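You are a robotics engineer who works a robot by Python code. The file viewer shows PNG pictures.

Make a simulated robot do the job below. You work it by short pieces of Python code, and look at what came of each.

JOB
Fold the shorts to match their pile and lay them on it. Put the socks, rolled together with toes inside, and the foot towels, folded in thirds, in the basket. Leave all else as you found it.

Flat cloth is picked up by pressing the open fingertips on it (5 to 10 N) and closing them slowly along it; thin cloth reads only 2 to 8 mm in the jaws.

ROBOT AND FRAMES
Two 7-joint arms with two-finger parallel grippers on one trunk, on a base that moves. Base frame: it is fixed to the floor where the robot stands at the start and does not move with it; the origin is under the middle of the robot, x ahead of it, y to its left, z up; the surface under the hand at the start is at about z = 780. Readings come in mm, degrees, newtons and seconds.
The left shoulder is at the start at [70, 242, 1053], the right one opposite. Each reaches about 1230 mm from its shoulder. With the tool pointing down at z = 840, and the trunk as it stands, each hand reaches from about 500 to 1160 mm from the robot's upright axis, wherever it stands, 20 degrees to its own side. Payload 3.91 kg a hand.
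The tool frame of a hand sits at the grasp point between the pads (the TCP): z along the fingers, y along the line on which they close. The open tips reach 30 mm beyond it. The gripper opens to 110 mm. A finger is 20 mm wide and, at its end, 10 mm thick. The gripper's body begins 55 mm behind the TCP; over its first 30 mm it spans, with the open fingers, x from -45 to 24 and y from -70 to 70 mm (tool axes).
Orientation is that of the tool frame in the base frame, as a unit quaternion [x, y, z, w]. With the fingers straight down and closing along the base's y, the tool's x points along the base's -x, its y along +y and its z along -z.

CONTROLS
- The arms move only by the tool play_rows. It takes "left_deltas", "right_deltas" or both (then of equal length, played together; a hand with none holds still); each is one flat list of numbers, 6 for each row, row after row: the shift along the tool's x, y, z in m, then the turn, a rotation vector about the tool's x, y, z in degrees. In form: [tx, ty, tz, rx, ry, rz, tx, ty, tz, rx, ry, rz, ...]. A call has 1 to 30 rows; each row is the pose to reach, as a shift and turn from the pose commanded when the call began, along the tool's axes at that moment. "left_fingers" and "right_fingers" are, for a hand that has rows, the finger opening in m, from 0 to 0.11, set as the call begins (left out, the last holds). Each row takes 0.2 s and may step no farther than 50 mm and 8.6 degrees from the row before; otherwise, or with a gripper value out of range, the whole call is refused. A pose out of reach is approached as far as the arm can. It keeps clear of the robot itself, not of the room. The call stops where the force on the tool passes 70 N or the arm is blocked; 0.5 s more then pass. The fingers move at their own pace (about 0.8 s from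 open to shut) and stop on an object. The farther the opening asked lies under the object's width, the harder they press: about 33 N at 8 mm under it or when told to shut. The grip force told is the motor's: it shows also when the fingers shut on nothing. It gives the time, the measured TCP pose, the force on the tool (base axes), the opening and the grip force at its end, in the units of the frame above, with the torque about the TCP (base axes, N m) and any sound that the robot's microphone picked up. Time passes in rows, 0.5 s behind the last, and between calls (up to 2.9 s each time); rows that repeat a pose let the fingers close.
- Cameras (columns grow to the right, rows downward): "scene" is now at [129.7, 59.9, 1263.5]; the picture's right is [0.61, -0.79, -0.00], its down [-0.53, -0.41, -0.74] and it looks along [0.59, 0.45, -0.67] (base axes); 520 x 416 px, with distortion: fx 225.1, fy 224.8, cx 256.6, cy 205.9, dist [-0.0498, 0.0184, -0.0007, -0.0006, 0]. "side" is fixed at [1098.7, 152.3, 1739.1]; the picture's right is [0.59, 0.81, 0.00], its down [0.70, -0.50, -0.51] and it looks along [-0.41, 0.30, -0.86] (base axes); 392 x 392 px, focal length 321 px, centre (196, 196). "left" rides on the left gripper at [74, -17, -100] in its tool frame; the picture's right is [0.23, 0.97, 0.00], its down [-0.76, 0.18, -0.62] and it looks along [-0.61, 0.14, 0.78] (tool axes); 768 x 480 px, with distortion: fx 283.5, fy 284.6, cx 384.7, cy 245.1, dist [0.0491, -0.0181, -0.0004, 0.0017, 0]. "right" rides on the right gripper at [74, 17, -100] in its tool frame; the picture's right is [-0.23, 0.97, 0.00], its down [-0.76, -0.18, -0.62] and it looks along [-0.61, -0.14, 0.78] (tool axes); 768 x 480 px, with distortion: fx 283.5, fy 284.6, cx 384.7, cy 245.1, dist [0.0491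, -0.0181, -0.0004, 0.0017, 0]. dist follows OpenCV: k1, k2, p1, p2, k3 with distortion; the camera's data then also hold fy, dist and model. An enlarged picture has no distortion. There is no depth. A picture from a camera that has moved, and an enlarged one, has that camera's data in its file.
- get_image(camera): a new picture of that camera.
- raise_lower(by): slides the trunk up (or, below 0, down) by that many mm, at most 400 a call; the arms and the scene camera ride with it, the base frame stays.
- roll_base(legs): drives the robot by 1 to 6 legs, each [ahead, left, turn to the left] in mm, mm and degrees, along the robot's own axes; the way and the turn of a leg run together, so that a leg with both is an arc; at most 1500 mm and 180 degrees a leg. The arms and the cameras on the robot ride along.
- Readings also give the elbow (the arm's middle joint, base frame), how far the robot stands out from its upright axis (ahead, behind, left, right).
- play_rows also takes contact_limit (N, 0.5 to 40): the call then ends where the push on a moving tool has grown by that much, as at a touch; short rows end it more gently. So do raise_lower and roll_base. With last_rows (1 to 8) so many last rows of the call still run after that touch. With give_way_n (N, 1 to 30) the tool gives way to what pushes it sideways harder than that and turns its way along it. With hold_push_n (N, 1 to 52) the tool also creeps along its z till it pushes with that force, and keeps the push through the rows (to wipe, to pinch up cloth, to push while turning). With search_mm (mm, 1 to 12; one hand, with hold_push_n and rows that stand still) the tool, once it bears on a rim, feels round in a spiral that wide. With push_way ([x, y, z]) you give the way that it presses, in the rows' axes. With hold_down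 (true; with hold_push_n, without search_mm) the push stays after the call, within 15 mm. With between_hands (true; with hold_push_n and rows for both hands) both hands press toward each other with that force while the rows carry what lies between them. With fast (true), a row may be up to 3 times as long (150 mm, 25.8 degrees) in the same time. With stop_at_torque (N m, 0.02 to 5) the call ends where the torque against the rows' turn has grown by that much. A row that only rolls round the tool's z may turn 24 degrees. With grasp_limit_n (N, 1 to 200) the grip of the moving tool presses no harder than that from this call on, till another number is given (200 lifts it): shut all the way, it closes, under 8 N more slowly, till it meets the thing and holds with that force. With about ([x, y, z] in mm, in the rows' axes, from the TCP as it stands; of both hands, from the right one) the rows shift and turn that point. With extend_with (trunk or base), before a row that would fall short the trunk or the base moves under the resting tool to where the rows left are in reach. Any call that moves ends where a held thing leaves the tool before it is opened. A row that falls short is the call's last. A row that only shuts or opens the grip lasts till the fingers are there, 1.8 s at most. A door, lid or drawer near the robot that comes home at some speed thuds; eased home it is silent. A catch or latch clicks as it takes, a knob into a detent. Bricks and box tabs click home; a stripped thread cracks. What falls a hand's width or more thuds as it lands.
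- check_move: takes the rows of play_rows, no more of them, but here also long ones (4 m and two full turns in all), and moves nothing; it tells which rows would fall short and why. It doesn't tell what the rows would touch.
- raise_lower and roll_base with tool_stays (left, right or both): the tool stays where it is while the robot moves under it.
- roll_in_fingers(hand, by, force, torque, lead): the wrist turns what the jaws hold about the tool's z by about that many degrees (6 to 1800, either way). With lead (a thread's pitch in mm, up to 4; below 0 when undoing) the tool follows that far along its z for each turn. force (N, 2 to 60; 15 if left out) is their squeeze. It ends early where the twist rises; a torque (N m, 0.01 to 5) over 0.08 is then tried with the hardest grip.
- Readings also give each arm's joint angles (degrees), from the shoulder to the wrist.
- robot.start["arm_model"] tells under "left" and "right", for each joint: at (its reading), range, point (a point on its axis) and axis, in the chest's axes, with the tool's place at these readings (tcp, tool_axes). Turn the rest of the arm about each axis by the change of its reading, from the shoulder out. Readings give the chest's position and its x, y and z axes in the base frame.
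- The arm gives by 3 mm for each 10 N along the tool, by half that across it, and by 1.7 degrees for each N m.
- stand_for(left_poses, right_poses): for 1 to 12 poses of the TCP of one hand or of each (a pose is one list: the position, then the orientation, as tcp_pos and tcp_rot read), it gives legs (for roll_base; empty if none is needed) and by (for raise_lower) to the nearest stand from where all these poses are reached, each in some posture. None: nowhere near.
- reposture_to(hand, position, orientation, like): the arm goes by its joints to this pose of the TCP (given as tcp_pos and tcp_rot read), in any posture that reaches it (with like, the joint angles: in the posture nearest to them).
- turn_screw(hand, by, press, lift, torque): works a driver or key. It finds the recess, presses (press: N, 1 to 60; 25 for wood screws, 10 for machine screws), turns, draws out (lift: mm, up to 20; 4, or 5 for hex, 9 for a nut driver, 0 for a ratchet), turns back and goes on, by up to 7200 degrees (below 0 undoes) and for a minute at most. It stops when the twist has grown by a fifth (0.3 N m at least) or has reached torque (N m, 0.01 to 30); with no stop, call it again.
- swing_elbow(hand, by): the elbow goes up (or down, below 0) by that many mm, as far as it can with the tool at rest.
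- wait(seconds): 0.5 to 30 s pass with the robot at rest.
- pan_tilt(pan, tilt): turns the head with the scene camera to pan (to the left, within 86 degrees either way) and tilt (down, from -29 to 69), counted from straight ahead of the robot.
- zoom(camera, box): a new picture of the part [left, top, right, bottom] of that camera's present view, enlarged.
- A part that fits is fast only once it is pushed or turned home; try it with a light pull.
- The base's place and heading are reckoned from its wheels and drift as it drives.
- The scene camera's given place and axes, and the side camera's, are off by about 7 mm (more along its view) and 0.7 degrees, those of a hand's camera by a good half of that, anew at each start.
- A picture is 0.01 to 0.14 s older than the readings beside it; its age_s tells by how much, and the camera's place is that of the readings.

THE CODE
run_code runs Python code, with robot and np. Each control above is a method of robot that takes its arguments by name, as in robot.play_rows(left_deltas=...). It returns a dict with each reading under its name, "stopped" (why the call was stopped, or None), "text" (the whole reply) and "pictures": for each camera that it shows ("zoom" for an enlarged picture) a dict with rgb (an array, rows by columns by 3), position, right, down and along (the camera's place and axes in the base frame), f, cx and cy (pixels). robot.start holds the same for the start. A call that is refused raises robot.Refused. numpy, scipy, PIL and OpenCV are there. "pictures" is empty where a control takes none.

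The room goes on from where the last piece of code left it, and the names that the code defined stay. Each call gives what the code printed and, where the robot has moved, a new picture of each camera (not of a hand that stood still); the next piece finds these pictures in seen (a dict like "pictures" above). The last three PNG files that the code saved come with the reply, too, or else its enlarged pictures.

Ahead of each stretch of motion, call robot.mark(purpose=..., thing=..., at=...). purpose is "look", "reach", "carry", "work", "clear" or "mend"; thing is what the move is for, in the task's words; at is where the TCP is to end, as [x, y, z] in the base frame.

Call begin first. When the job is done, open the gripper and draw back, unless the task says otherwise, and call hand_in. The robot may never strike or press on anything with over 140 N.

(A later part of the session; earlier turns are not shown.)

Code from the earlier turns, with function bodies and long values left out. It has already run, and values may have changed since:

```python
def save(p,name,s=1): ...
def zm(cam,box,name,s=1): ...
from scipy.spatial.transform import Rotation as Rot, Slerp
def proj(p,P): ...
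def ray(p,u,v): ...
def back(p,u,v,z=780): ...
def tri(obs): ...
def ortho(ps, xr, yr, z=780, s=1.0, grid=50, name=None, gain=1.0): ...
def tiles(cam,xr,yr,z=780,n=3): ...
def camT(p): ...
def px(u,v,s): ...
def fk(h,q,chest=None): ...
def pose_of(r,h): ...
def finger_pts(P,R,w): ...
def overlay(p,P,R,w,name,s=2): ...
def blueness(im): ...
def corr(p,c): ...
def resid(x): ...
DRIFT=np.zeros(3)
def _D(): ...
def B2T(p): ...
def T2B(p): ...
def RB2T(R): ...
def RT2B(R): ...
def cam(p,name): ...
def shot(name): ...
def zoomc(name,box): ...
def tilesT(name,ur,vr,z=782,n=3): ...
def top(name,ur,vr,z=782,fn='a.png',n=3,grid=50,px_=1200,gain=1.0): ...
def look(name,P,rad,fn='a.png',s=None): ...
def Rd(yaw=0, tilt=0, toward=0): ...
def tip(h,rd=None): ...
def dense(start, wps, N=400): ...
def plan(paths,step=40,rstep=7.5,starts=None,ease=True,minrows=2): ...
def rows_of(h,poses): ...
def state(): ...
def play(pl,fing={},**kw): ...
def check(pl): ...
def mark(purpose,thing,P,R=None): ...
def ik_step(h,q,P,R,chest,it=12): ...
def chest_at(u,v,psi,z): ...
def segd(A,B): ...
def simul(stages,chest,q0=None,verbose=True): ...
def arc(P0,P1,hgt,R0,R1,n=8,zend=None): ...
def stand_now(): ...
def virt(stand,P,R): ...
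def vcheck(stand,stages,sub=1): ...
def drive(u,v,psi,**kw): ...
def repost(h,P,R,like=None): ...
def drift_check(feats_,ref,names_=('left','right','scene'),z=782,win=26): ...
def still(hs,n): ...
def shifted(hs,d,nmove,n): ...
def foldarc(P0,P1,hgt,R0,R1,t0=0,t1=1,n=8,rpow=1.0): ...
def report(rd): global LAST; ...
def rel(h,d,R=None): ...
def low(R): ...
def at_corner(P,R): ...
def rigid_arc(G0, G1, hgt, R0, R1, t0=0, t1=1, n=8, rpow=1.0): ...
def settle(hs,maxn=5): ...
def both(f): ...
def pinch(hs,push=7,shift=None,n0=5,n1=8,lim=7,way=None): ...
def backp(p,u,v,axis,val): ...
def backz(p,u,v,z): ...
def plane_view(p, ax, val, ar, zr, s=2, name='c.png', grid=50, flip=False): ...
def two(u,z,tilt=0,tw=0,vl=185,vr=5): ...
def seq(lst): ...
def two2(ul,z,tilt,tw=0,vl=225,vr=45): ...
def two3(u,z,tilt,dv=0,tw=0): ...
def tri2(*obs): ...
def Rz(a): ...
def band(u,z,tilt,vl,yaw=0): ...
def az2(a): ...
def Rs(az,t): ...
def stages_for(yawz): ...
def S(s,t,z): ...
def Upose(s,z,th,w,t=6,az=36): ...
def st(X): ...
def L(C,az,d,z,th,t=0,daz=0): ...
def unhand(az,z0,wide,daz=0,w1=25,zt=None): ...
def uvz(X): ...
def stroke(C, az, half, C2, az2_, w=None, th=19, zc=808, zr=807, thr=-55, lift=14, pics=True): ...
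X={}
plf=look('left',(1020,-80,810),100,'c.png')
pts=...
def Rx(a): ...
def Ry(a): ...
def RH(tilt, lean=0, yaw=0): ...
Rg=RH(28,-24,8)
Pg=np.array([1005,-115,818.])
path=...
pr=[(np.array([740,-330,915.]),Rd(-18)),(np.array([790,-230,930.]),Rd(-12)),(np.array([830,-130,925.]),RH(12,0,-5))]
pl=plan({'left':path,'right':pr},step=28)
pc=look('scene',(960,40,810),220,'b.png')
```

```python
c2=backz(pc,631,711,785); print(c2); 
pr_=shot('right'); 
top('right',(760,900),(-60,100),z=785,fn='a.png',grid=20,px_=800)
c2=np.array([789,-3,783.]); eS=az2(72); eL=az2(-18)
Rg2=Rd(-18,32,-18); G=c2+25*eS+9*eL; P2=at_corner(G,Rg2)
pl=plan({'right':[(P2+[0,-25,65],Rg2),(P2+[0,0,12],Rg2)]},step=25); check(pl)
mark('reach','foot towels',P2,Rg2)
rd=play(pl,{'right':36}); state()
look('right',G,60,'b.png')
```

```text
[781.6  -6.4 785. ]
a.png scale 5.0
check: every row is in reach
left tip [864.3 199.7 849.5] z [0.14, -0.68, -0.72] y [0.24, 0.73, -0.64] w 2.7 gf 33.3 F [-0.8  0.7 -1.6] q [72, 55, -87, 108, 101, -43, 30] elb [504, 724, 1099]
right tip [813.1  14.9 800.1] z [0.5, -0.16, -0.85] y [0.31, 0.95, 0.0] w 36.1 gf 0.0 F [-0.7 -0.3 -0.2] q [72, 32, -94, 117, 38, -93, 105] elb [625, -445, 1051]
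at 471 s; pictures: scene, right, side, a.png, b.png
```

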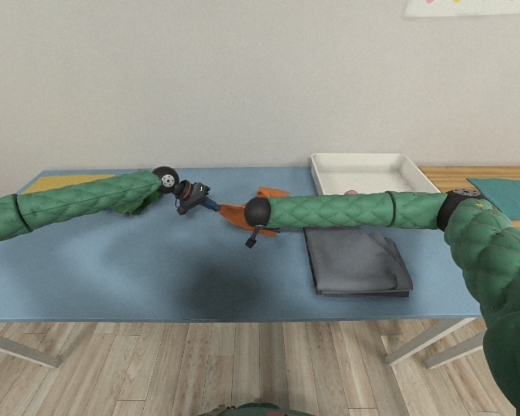

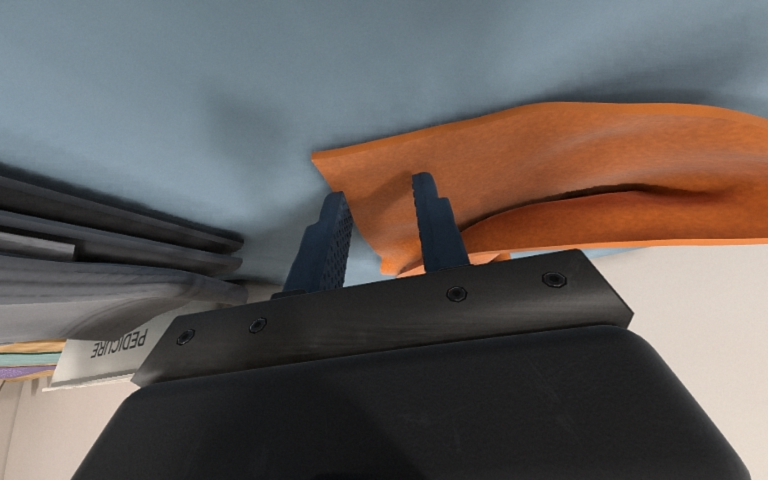

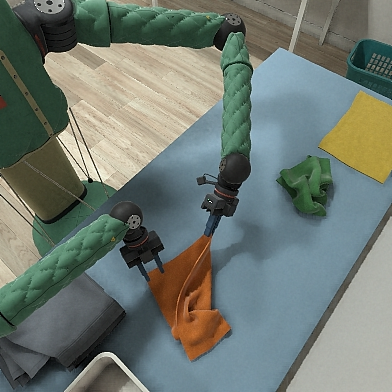

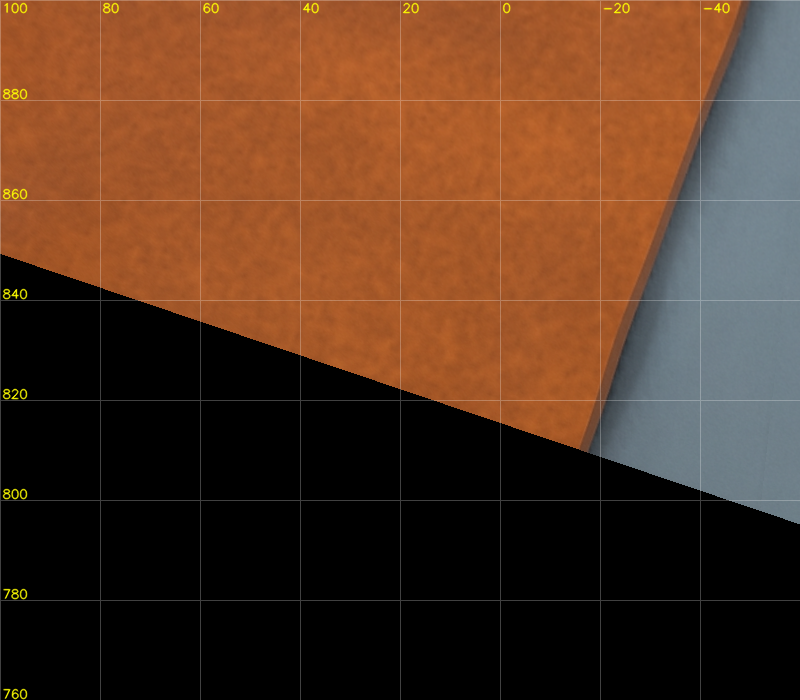

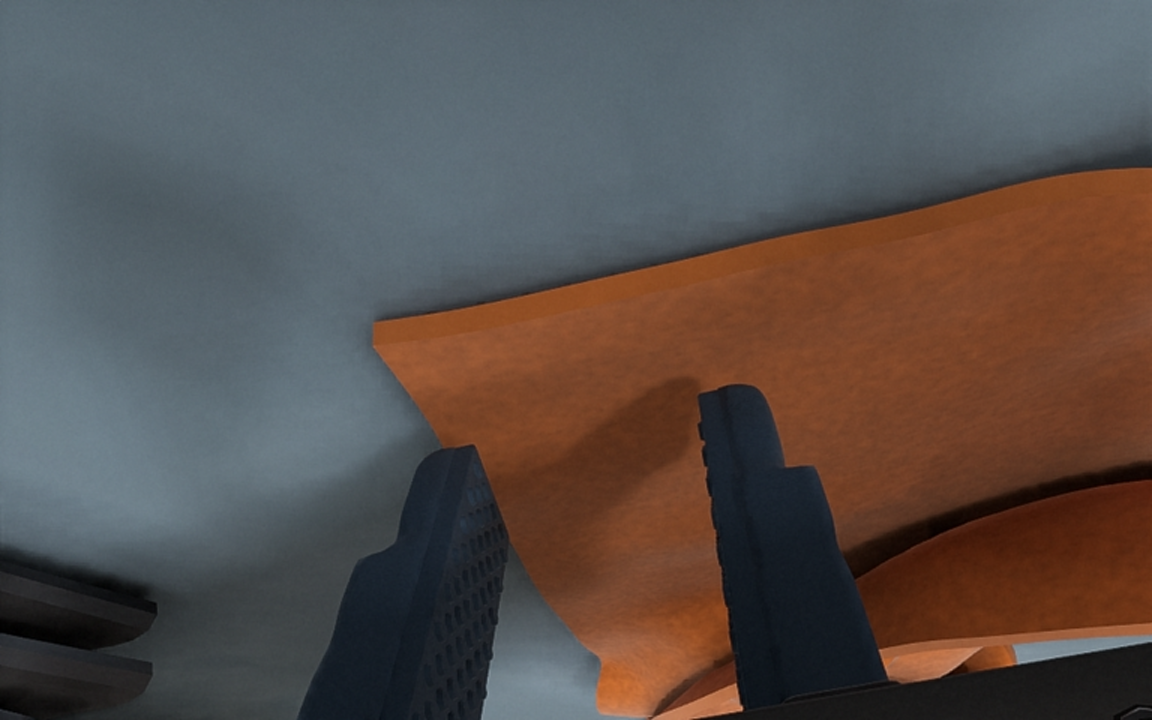

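```python
p=look('right',G,60,'b.png'); a=backz(p,374,322,781); b=backz(p,374,346,785.5); print(a,b, backz(p,770,239,781))
ps=look('side',(800,0,785),50,'a.png')
```

```text
[780.6  -3.1 781. ] [780.4  -3.1 785.5] [801.6  53.2 781. ]
at 471 s; pictures: b.png, a.png
```

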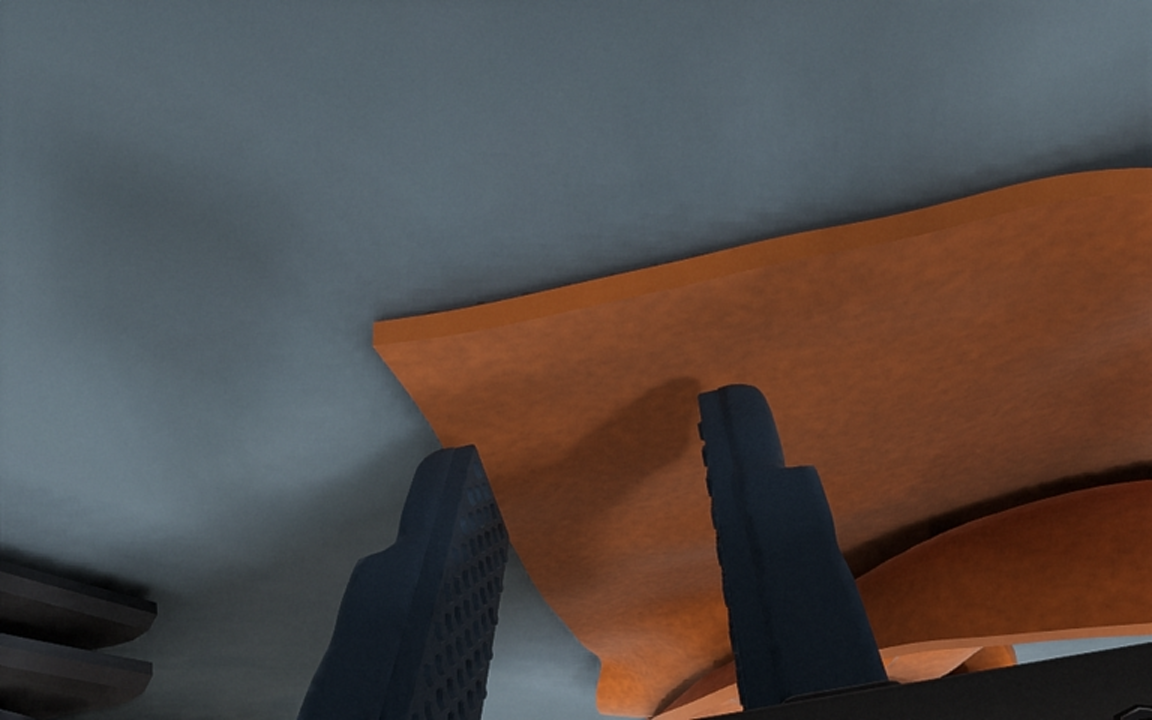

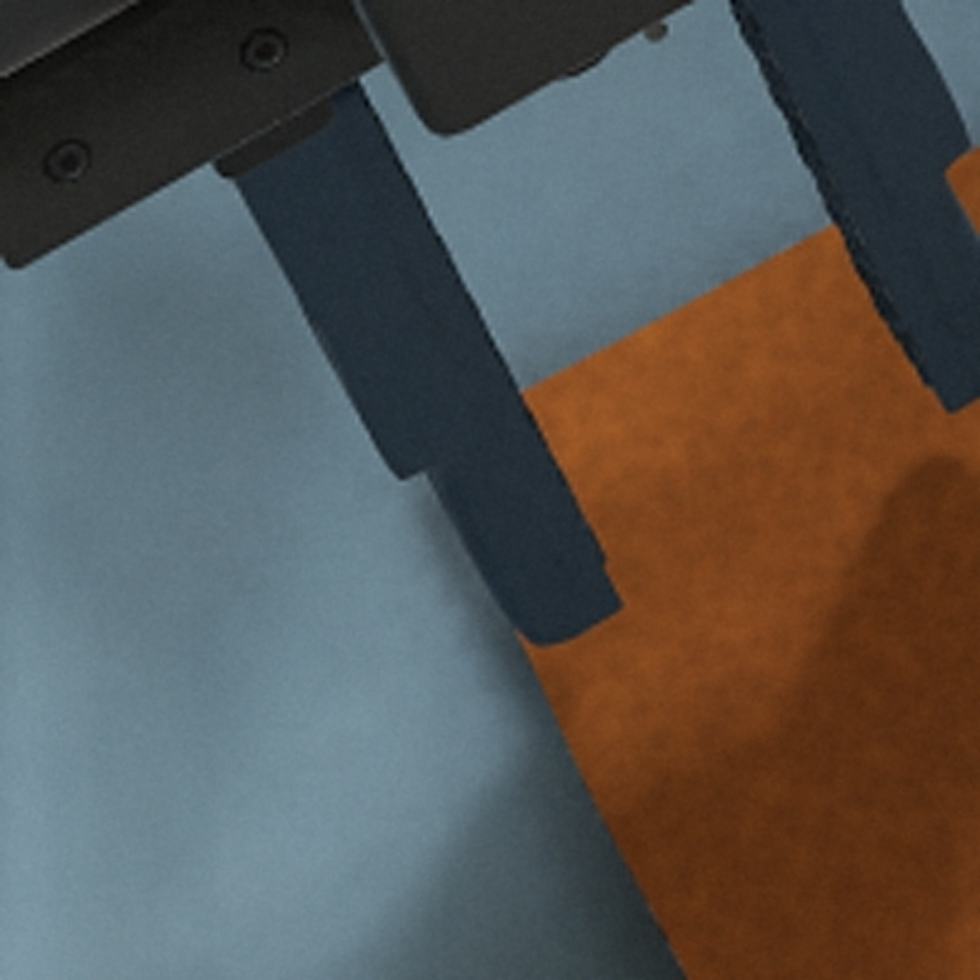

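```python
DRIFT[:]+=[7.5,1,0]
c2=np.array([788,-2,783.]); G=c2+25*eS+9*eL; P2=at_corner(G,Rg2)
rd=play(plan({'right':[(P2+[0,0,4],Rg2)]},step=8))
way=Rg2.T@np.array([0,0,-1.])
pinch(['right'],push=7,shift={'right':10*eS},n0=3,n1=9,way=way)
rd=play(still(['right'],2),{'right':0},grasp_limit_n=200); state()
look('right',G,60,'a.png')
```

```text
left tip [871.6 200.8 849.6] z [0.14, -0.68, -0.72] y [0.24, 0.73, -0.64] w 2.7 gf 33.2 F [-0.9  0.6 -1.6] q [72, 55, -87, 108, 101, -43, 30] elb [512, 724, 1099]
right tip [815.8  27.1 787.5] z [0.51, -0.16, -0.85] y [0.31, 0.95, 0.0] w 6.1 gf 6.3 F [-0.7 -1.2  8.4] q [70, 31, -94, 117, 36, -93, 106] elb [635, -432, 1038]
left tip [871.7 200.8 849.5] z [0.14, -0.68, -0.72] y [0.24, 0.73, -0.64] w 2.7 gf 32.7 F [-0.9  0.6 -1.7] q [72, 55, -87, 108, 101, -43, 30] elb [512, 724, 1099]
right tip [815.7  27.  787.6] z [0.51, -0.16, -0.84] y [0.31, 0.95, 0.0] w 6.1 gf 5.8 F [-0.3 -0.8  8.1] q [70, 31, -94, 117, 36, -93, 106] elb [634, -433, 1038]
at 476 s; pictures: scene, right, side, a.png
```

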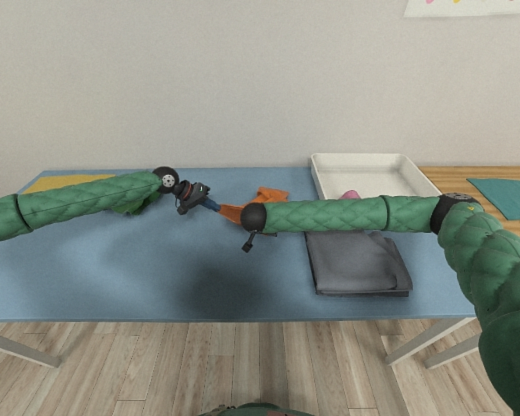

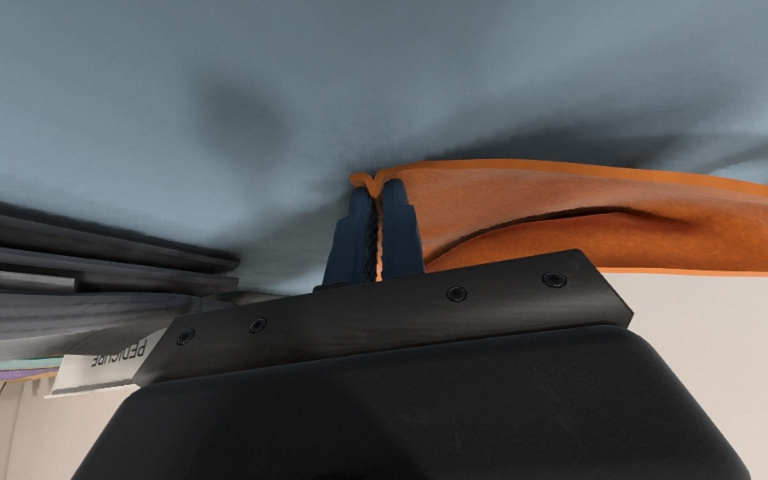

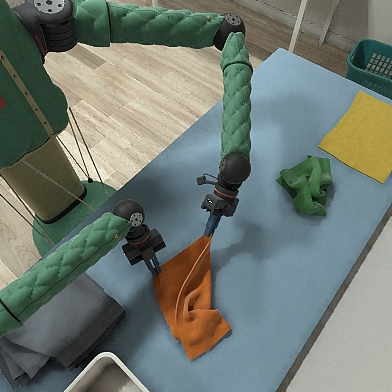

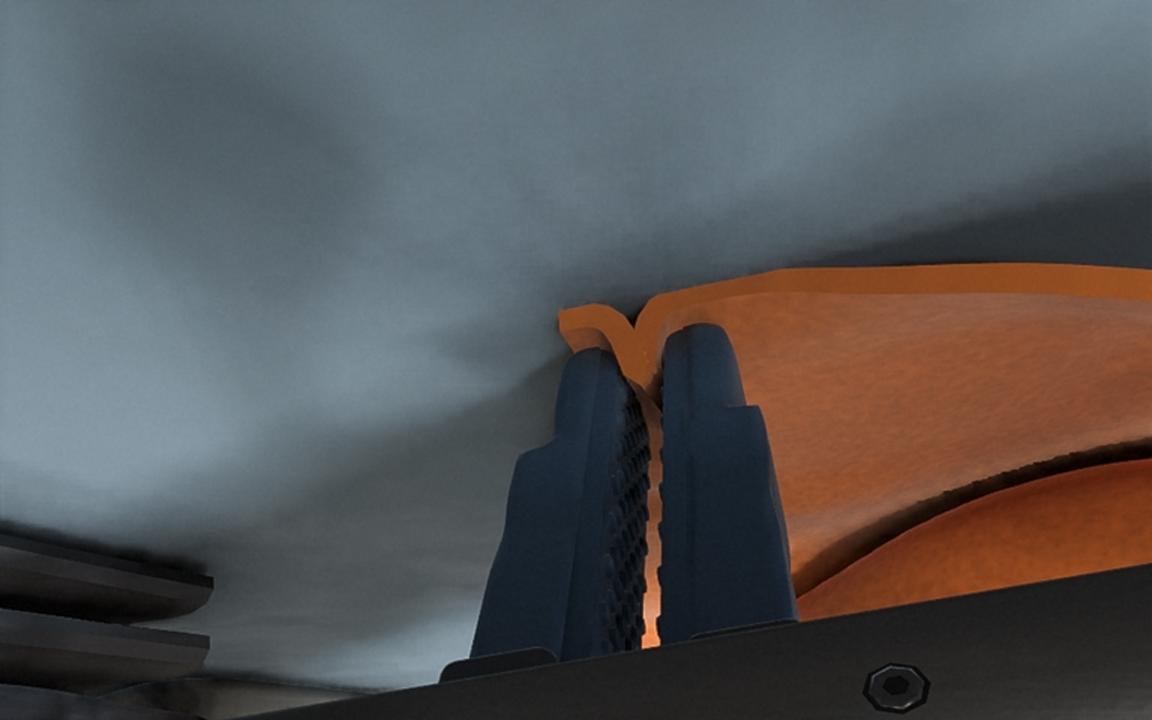

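```python
def hold2(u,v,z,tilt,d,ll=-35,lr=10,yaw=0):
    C=np.array([u,v,z],float); e=Rz(yaw)@[0,d/2,0]
    return {'left':(C+e,RH(tilt,ll,yaw)),'right':(C-e,RH(tilt,lr,yaw))}
D=186
path=seq([hold2(865,115,880,18,D,-38,4,-12),hold2(915,125,1040,0,D,yaw=-3),hold2(950,135,1205,-15,D)])
pl=plan(path,step=35); print(len(pl['left'])); check(pl)
mark('work','foot towels',*path['left'][-1])
rd=play(pl,{'right':0},grasp_limit_n=200); state()
pc=look('scene',(950,135,1010),260,'a.png')
```

```text
15
check: every row is in reach
left tip [ 949.9  228.7 1205. ] z [-0.21, -0.57, -0.79] y [-0.14, 0.82, -0.56] w 2.7 gf 33.3 F [-1.5  1.1 -1.5] q [98, 44, -82, 85, 129, -88, 50] elb [598, 651, 1266]
right tip [ 952.3   41.6 1201.4] z [-0.25, 0.17, -0.95] y [0.04, 0.99, 0.16] w 5.2 gf 3.2 F [ 0.2  0.1 -0.5] q [100, 24, -81, 78, 114, -104, 60] elb [683, -371, 1296]
at 480 s; pictures: scene, right, left, side, a.png
```

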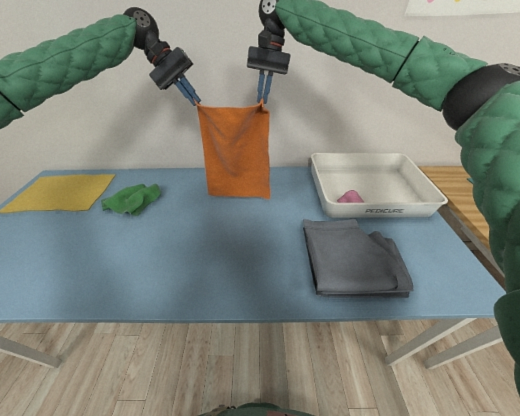

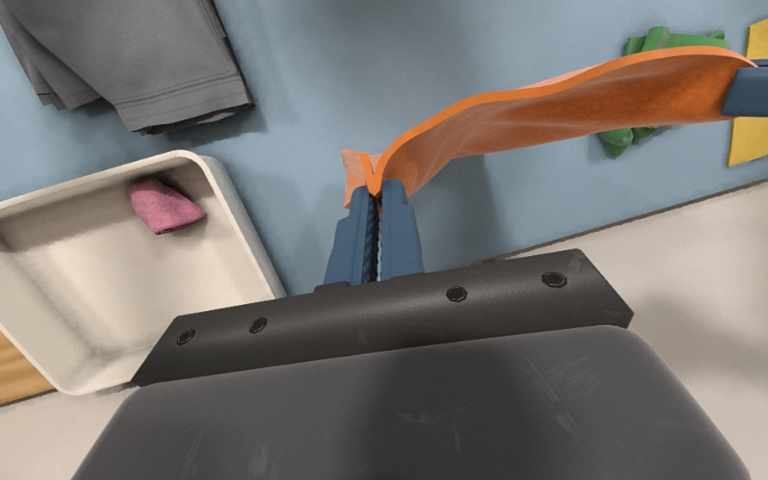

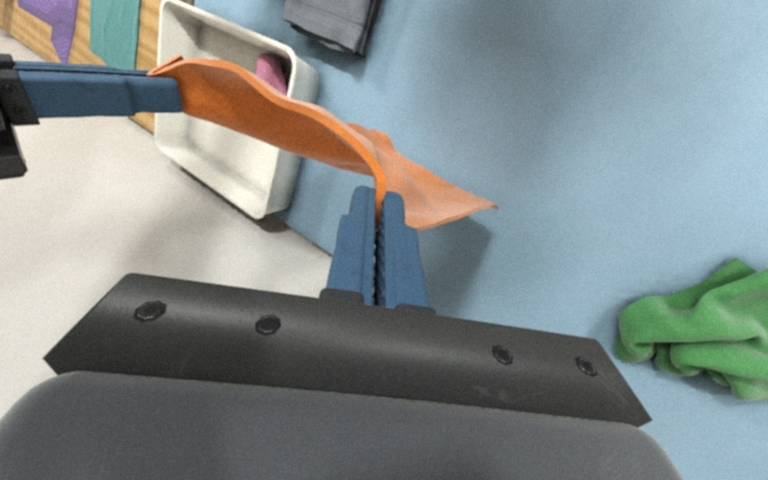

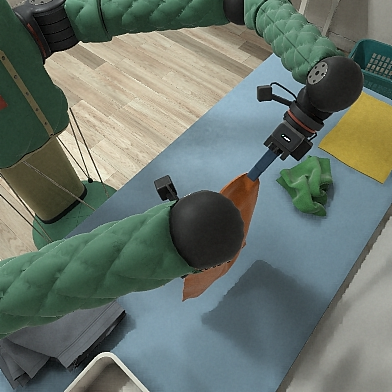

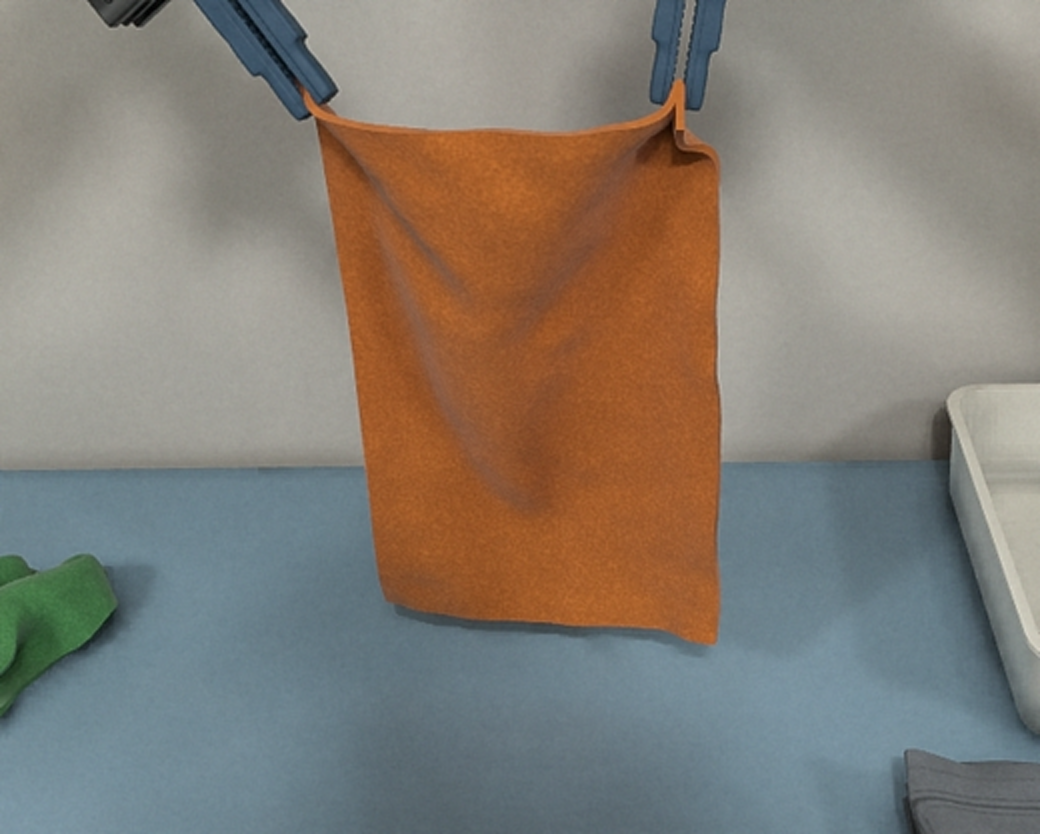

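```python
import inspect
state(); print(stand_now())
p=shot('scene'); save(p,'a.png',2)
p=shot('side'); save(p,'b.png',2.5)
p=shot('right'); save(p,'c.png',1.3)
```

```text
left tip [ 949.9  228.7 1205. ] z [-0.21, -0.57, -0.79] y [-0.14, 0.82, -0.56] w 2.7 gf 33.3 F [-1.5  1.1 -1.5] q [98, 44, -82, 85, 129, -88, 50] elb [598, 651, 1266]
right tip [ 952.3   41.6 1201.4] z [-0.25, 0.17, -0.95] y [0.04, 0.99, 0.16] w 5.2 gf 3.2 F [ 0.2  0.1 -0.5] q [100, 24, -81, 78, 114, -104, 60] elb [683, -371, 1296]
(np.float64(114.89051939864198), np.float64(59.011873554456216), np.float64(-0.25), 1203.6)
at 481 s; pictures: a.png, b.png, c.png
```

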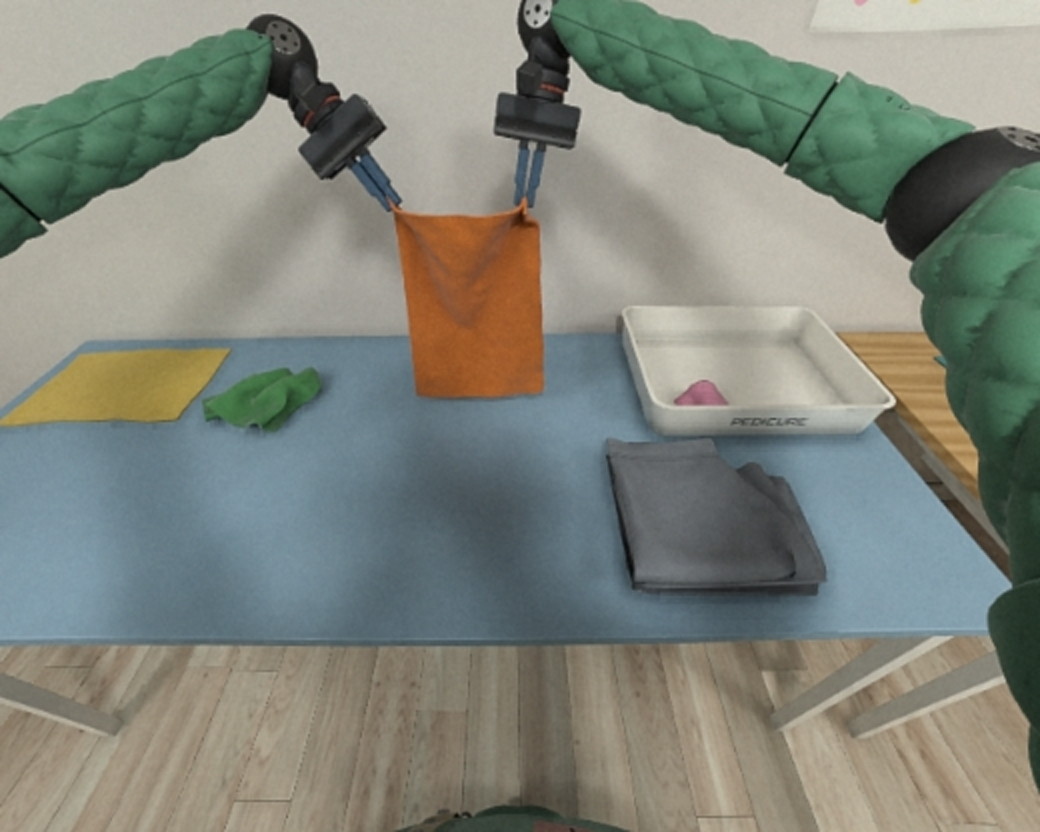

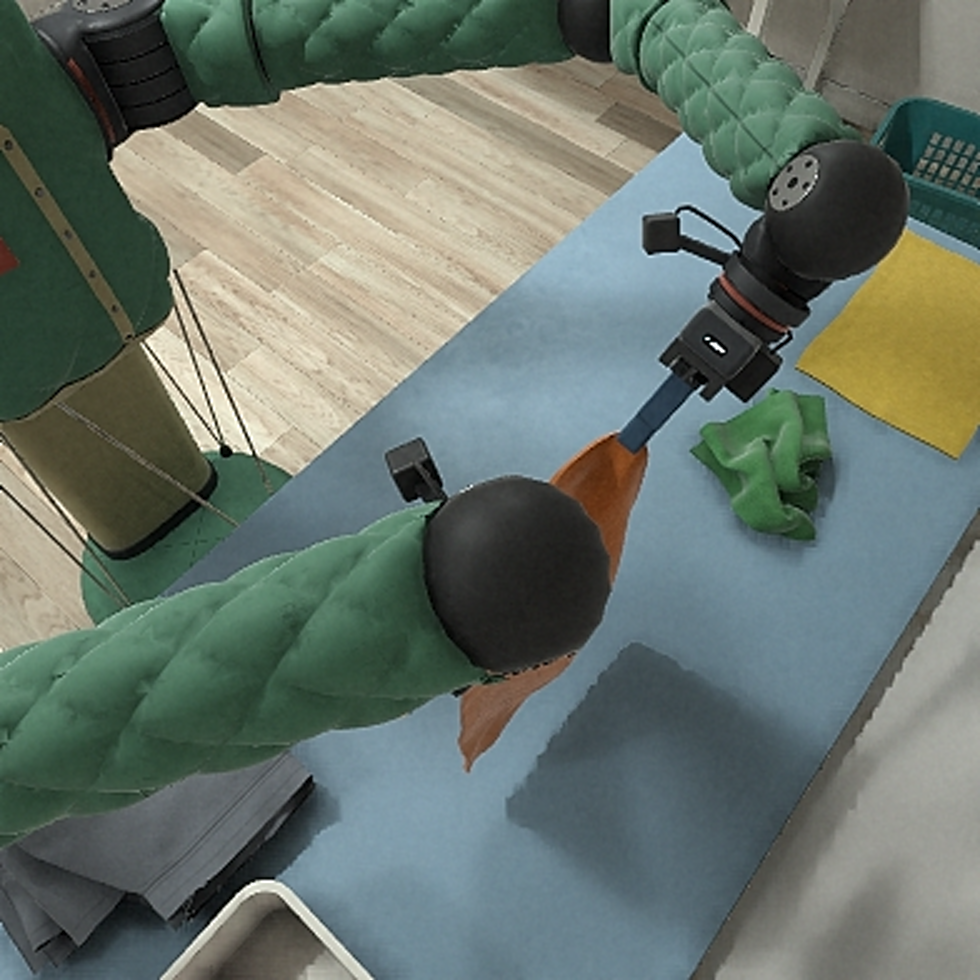

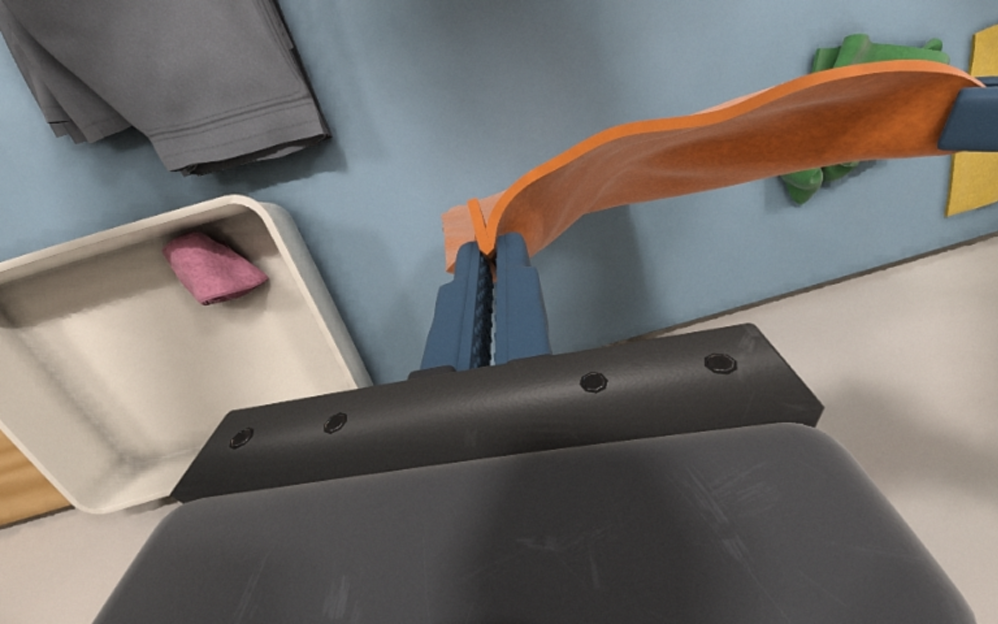

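```python
path=seq([hold2(u,135,z,-15,186) for u,z in [(1000,1203),(1032,1188),(1025,1162),(995,1138),(940,1093),(860,1020),(790,955),(738,905)]])
pl=plan(path,step=24)
simul([('lay',path)],chest_at(*stand_now()))
mark('work','orange foot towel',path['right'][-1][0],path['right'][-1][1])
play(pl,grasp_limit_n=20); state()
top('scene',(620,1120),(-80,360),z=785,fn='a.png')
top('side',(620,1120),(-80,360),z=785,fn='b.png')
```

```text
lay rows 14 err {'left': 0, 'right': 0} gap 208 elbz 1034 {'left': [79, 60, -92, 116, 114, -62, 51], 'right': [67, 34, -73, 112, 91, -95, 77]}
left tip [737.5 226.7 904.5] z [-0.21, -0.58, -0.79] y [-0.15, 0.82, -0.56] w 2.9 gf 20.4 F [-1.7  1.2 -1.3] q [79, 61, -90, 118, 113, -62, 53] elb [482, 754, 1146]
right tip [736.1  43.3 905.7] z [-0.26, 0.18, -0.95] y [0.05, 0.98, 0.17] w 3.9 gf 21.0 F [ 0.   0.  -0.4] q [82, 36, -90, 114, 99, -82, 77] elb [635, -475, 1142]
a.png scale 2.0
b.png scale 2.0
at 487 s; pictures: scene, right, left, side, a.png, b.png
```

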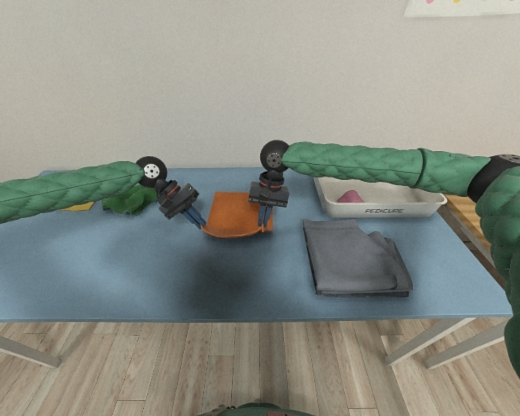

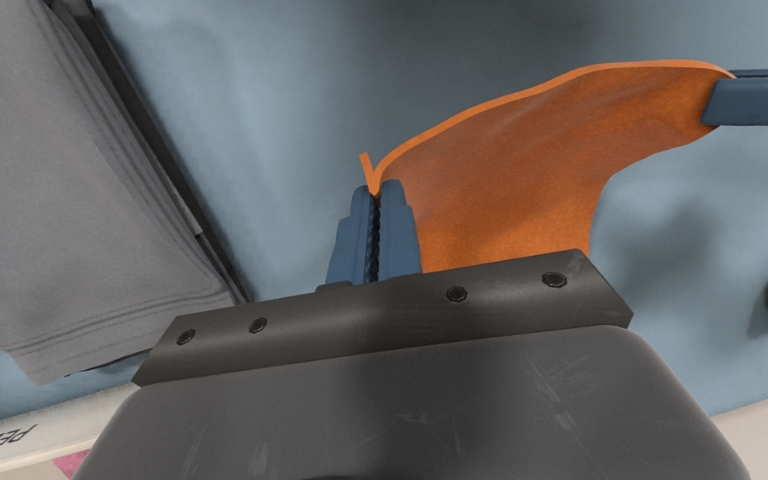

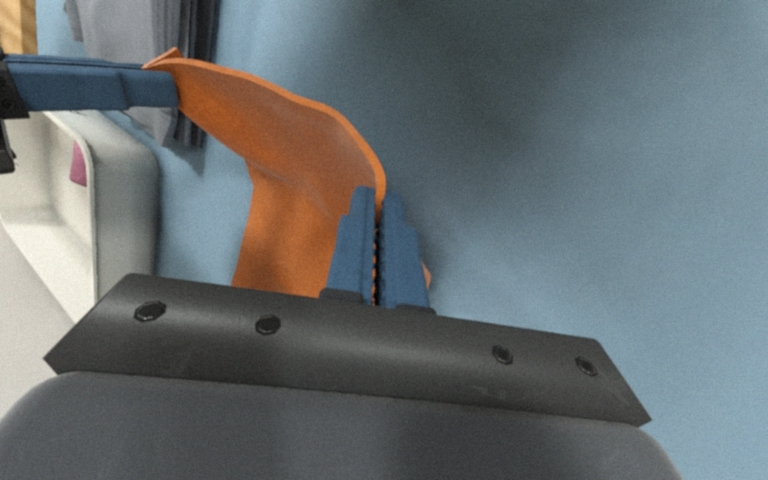

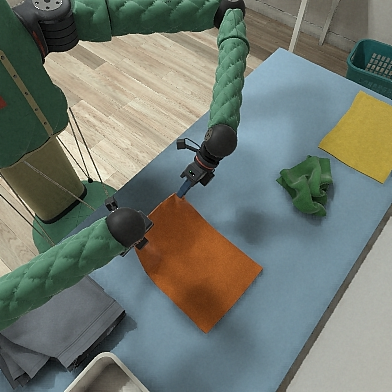

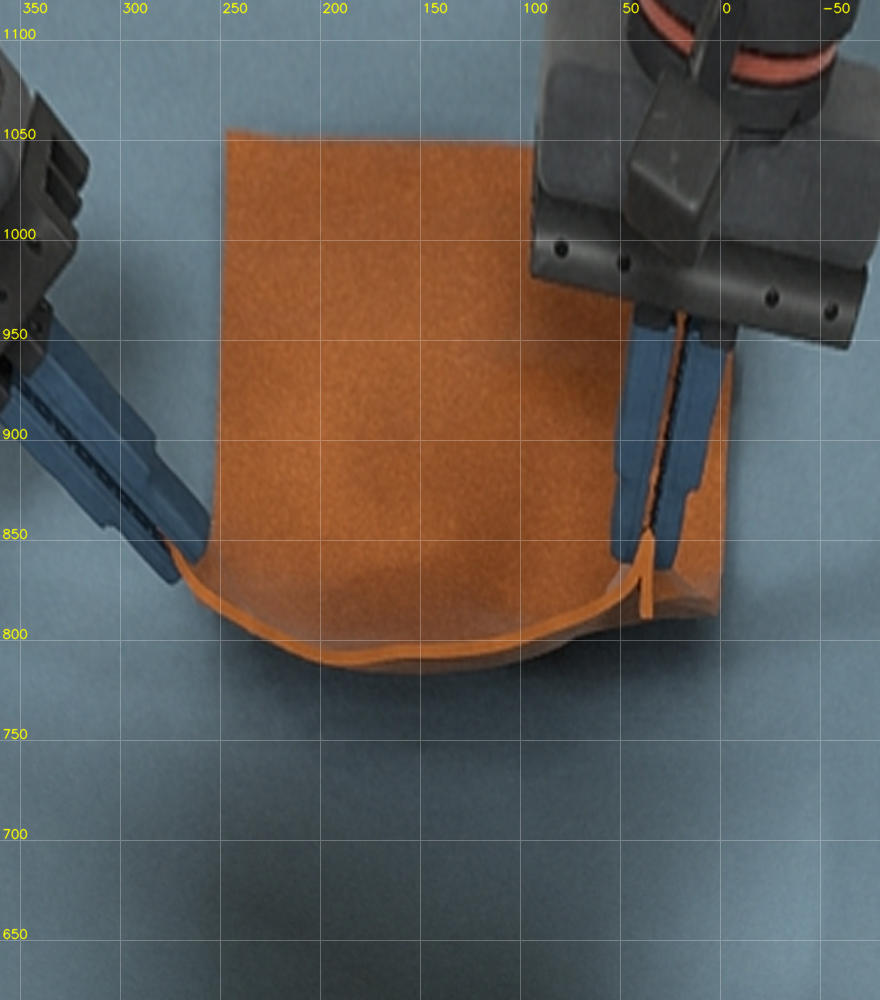

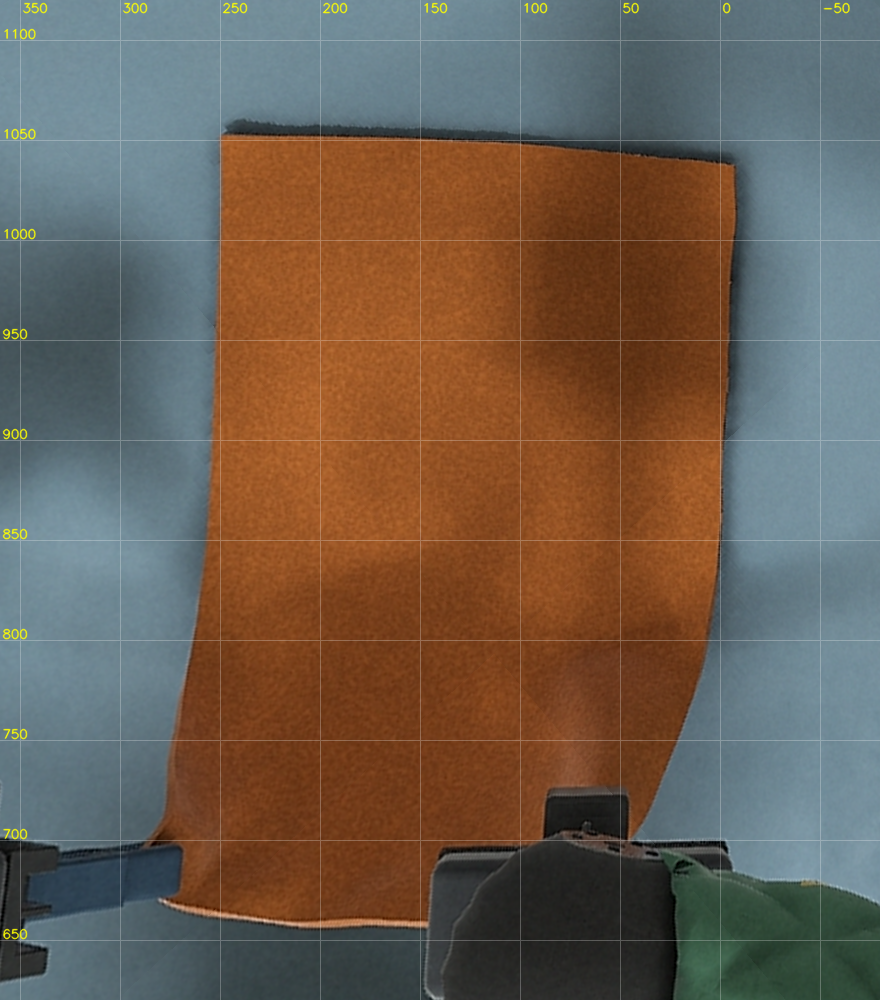

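```python
PL=tip('left')[0]
a=look('scene',PL,90,'a.png',2); b=look('side',PL,90,'b.png',2.5); c=look('right',PL,70,'c.png',1.5)
```

```text
at 487 s; pictures: a.png, b.png, c.png
```

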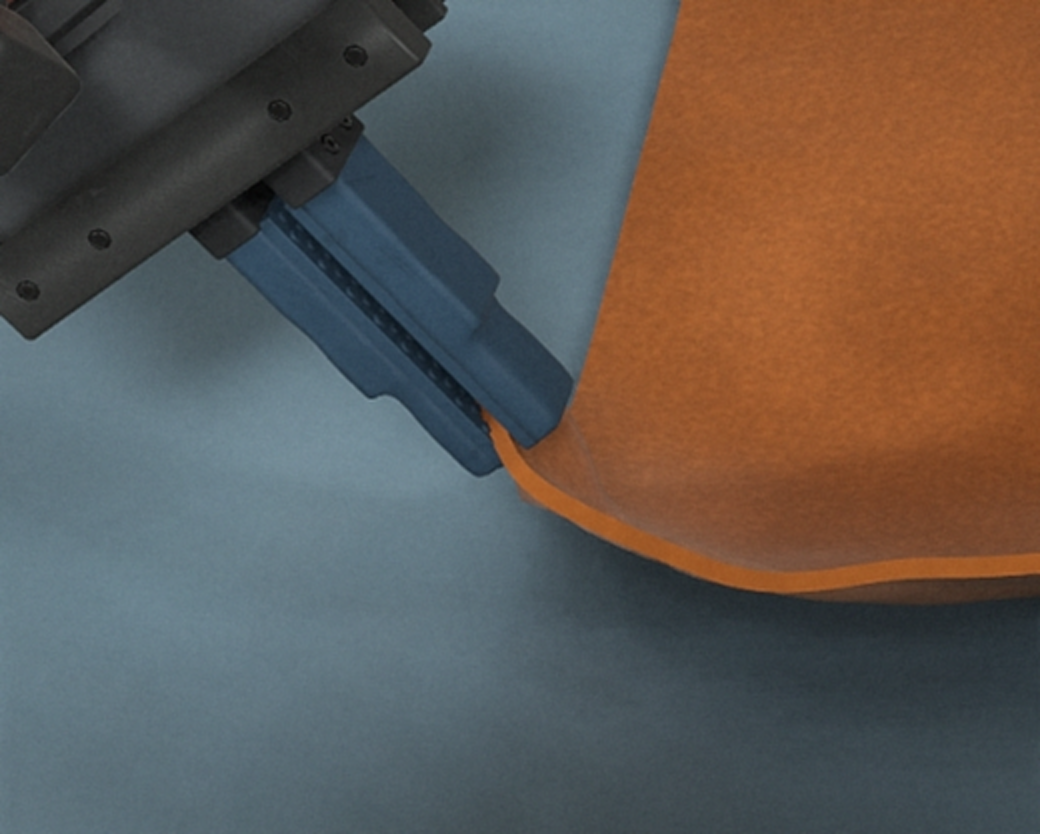

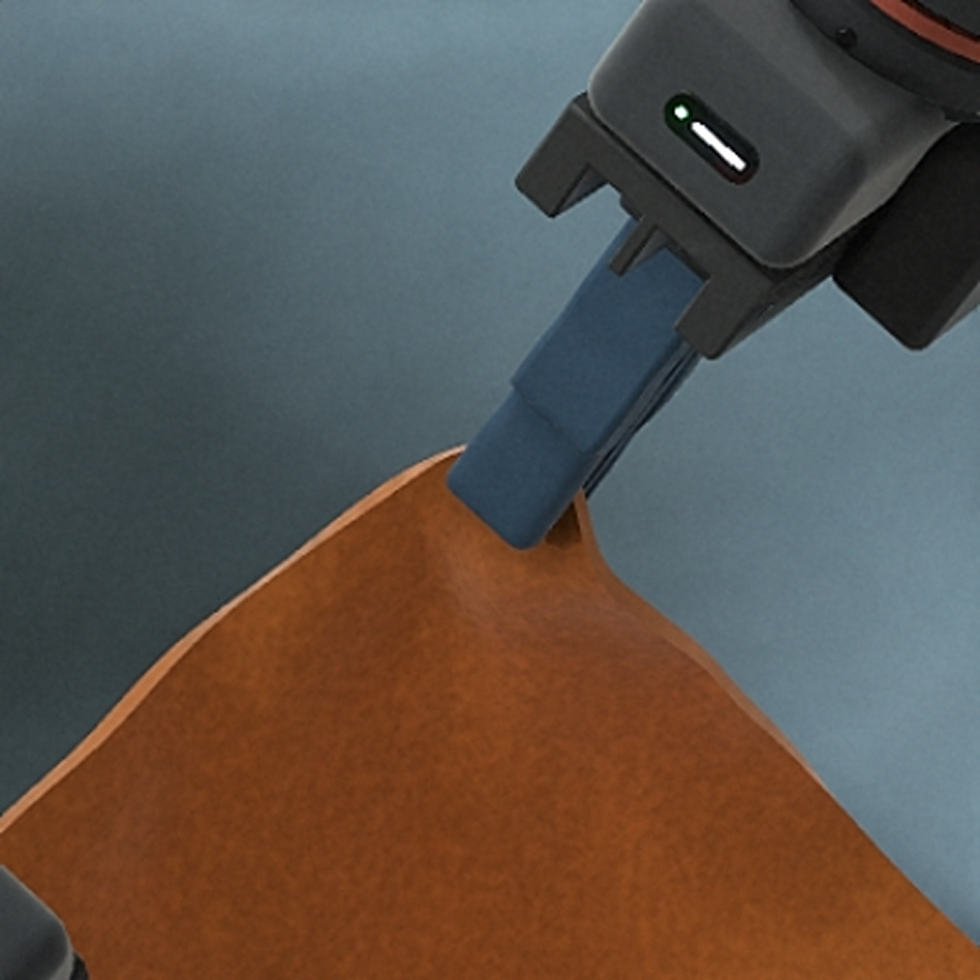

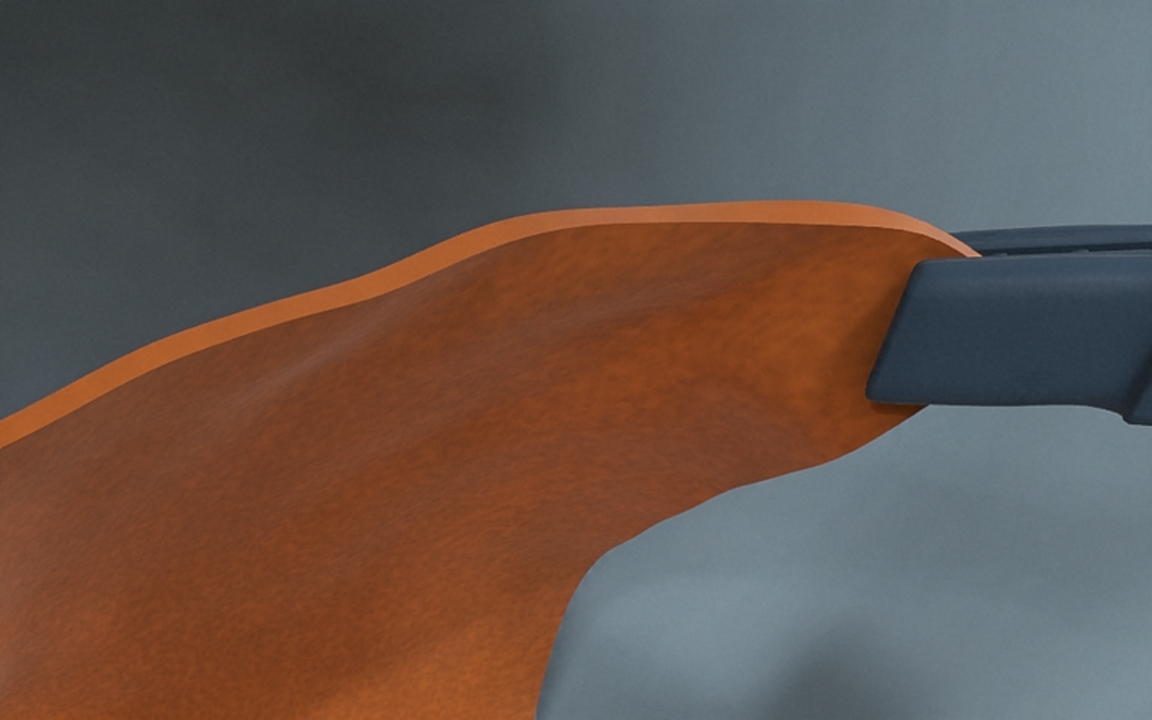

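```python
def Rzx(az,pitch,roll=0):
    # fingers toward azimuth az, pitched down; tool x horizontal at az+90, rolled up by roll
    a=np.radians(az); p=np.radians(pitch)
    z=np.array([np.cos(a)*np.cos(p),np.sin(a)*np.cos(p),-np.sin(p)]); x=np.array([-np.sin(a),np.cos(a),0]); y=np.cross(z,x)
    r=np.radians(roll); x2=np.cos(r)*x+np.sin(r)*y; return np.c_[x2,np.cross(z,x2),z]
def slerp(R0,R1,t): return Slerp([0,1],Rot.from_matrix([R0,R1]))(t).as_matrix()
def bodyz(P,R):
    pts=[P+R@[x,y,-85] for x in(-45,24) for y in(-70,70)]+[P+R@[x,y,-130] for x in (95,55) for y in (-35,35)]
    return min(p[2] for p in pts)
R0=tip('left')[1]
for az,pi_,ro in [(210,44,25),(205,45,40),(215,43,0)]:
    R1=Rzx(az,pi_,ro); print(np.round(R1,2).T.tolist(),np.degrees(Rot.from_matrix(R0.T@R1).magnitude()))
    K=[(690,905,0.15,-15),(735,915,0.4,-22),(790,885,0.7,-36),(822,840,0.92,-46),(832,815,1,-50)]
    path={'left':[(np.array([u-8*t,227+7*t,z]),slerp(R0,R1,t)) for u,z,t,ti in K],'right':[(np.array([u,43-11*t,z]),RH(ti,10)) for u,z,t,ti in K]}
    simul([('fold',path)],chest_at(*stand_now())); print([round(bodyz(*x)) for x in path['left']],[round(bodyz(*x)) for x in path['right']])
    P,R=path['left'][-1]; print('cam',P+R@[74,-17,-130]); P,R=path['right'][-1]; print('rbody',P+R@[24,70,-85],P+R@[24,70,-150],P+R@[74,17,-130])
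```

```text
[[0.2, -0.93, 0.3], [-0.76, 0.05, 0.65], [-0.62, -0.36, -0.69]] 102.523019192408
fold rows 15 err {'left': 0, 'right': 0} gap 207 elbz 1083 {'left': [81, 42, -103, 86, 129, -86, 132], 'right': [76, 24, -97, 75, 127, -99, 55]}
[928, 955, 907, 844, 815] [962, 964, 916, 857, 827]
cam [932.6 210.9 916.7]
rbody [890.   86.2 895. ] [939.   74.9 936.2] [884.8  26.2 955.9]
[[-0.09, -0.89, 0.45], [-0.76, 0.35, 0.54], [-0.64, -0.3, -0.71]] 85.11817899888354
fold rows 13 err {'left': 0, 'right': 0} gap 207 elbz 1083 {'left': [80, 40, -102, 86, 126, -89, 115], 'right': [76, 24, -97, 75, 127, -99, 55]}
[927, 951, 913, 848, 817] [962, 964, 916, 857, 827]
cam [913.7 201.2 931.3]
rbody [890.   86.2 895. ] [939.   74.9 936.2] [884.8  26.2 955.9]
[[0.57, -0.82, 0.0], [-0.56, -0.39, 0.73], [-0.6, -0.42, -0.68]] 130.16270427299608
fold rows 19 err {'left': 0, 'right': 0} gap 207 elbz 1083 {'left': [86, 41, -111, 87, 136, -80, 157], 'right': [76, 24, -97, 75, 127, -99, 55]}
[929, 961, 901, 847, 822] [962, 964, 916, 857, 827]
cam [953.8 234.6 891.2]
rbody [890.   86.2 895. ] [939.   74.9 936.2] [884.8  26.2 955.9]
at 487 s; pictures: none, as the robot has not moved
```

```python
RL1=Rzx(210,44,25)
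K=[(692,903,0.12,-15),(700,912,0.25,-17),(738,913,0.45,-24),(790,880,0.75,-38),(818,832,0.97,-48)]
K=[(700,903,0.10,-15),(688,908,0.2,-16),(735,914,0.45,-24),(790,880,0.75,-38),(820,830,0.97,-48)]
path={'left':[(np.array([u-8*t,227+7*t,z]),slerp(R0,RL1,t)) for u,z,t,ti in K],'right':[(np.array([u,43-11*t,z]),RH(ti,10)) for u,z,t,ti in K]}
mark('work','orange foot towel',*path['right'][-1])
play(plan(path,step=20,rstep=7)); state()
top('scene',(620,1120),(-80,360),z=790,fn='a.png')
top('side',(620,1120),(-80,360),z=787,fn='b.png')
```

```text
left tip [812.3 234.2 830.7] z [-0.61, -0.35, -0.71] y [-0.78, 0.09, 0.62] w 2.9 gf 20.3 F [-1.9  1.7 -0.6] q [85, 44, -105, 92, 129, -84, 132] elb [602, 648, 1156]
right tip [819.5  32.9 830.6] z [-0.73, 0.18, -0.66] y [0.13, 0.98, 0.12] w 3.9 gf 20.7 F [ 0.1  0.4 -0.6] q [74, 27, -90, 82, 122, -99, 60] elb [663, -394, 1069]
a.png scale 2.0
b.png scale 2.0
at 490 s; pictures: scene, right, left, side, a.png, b.png
```

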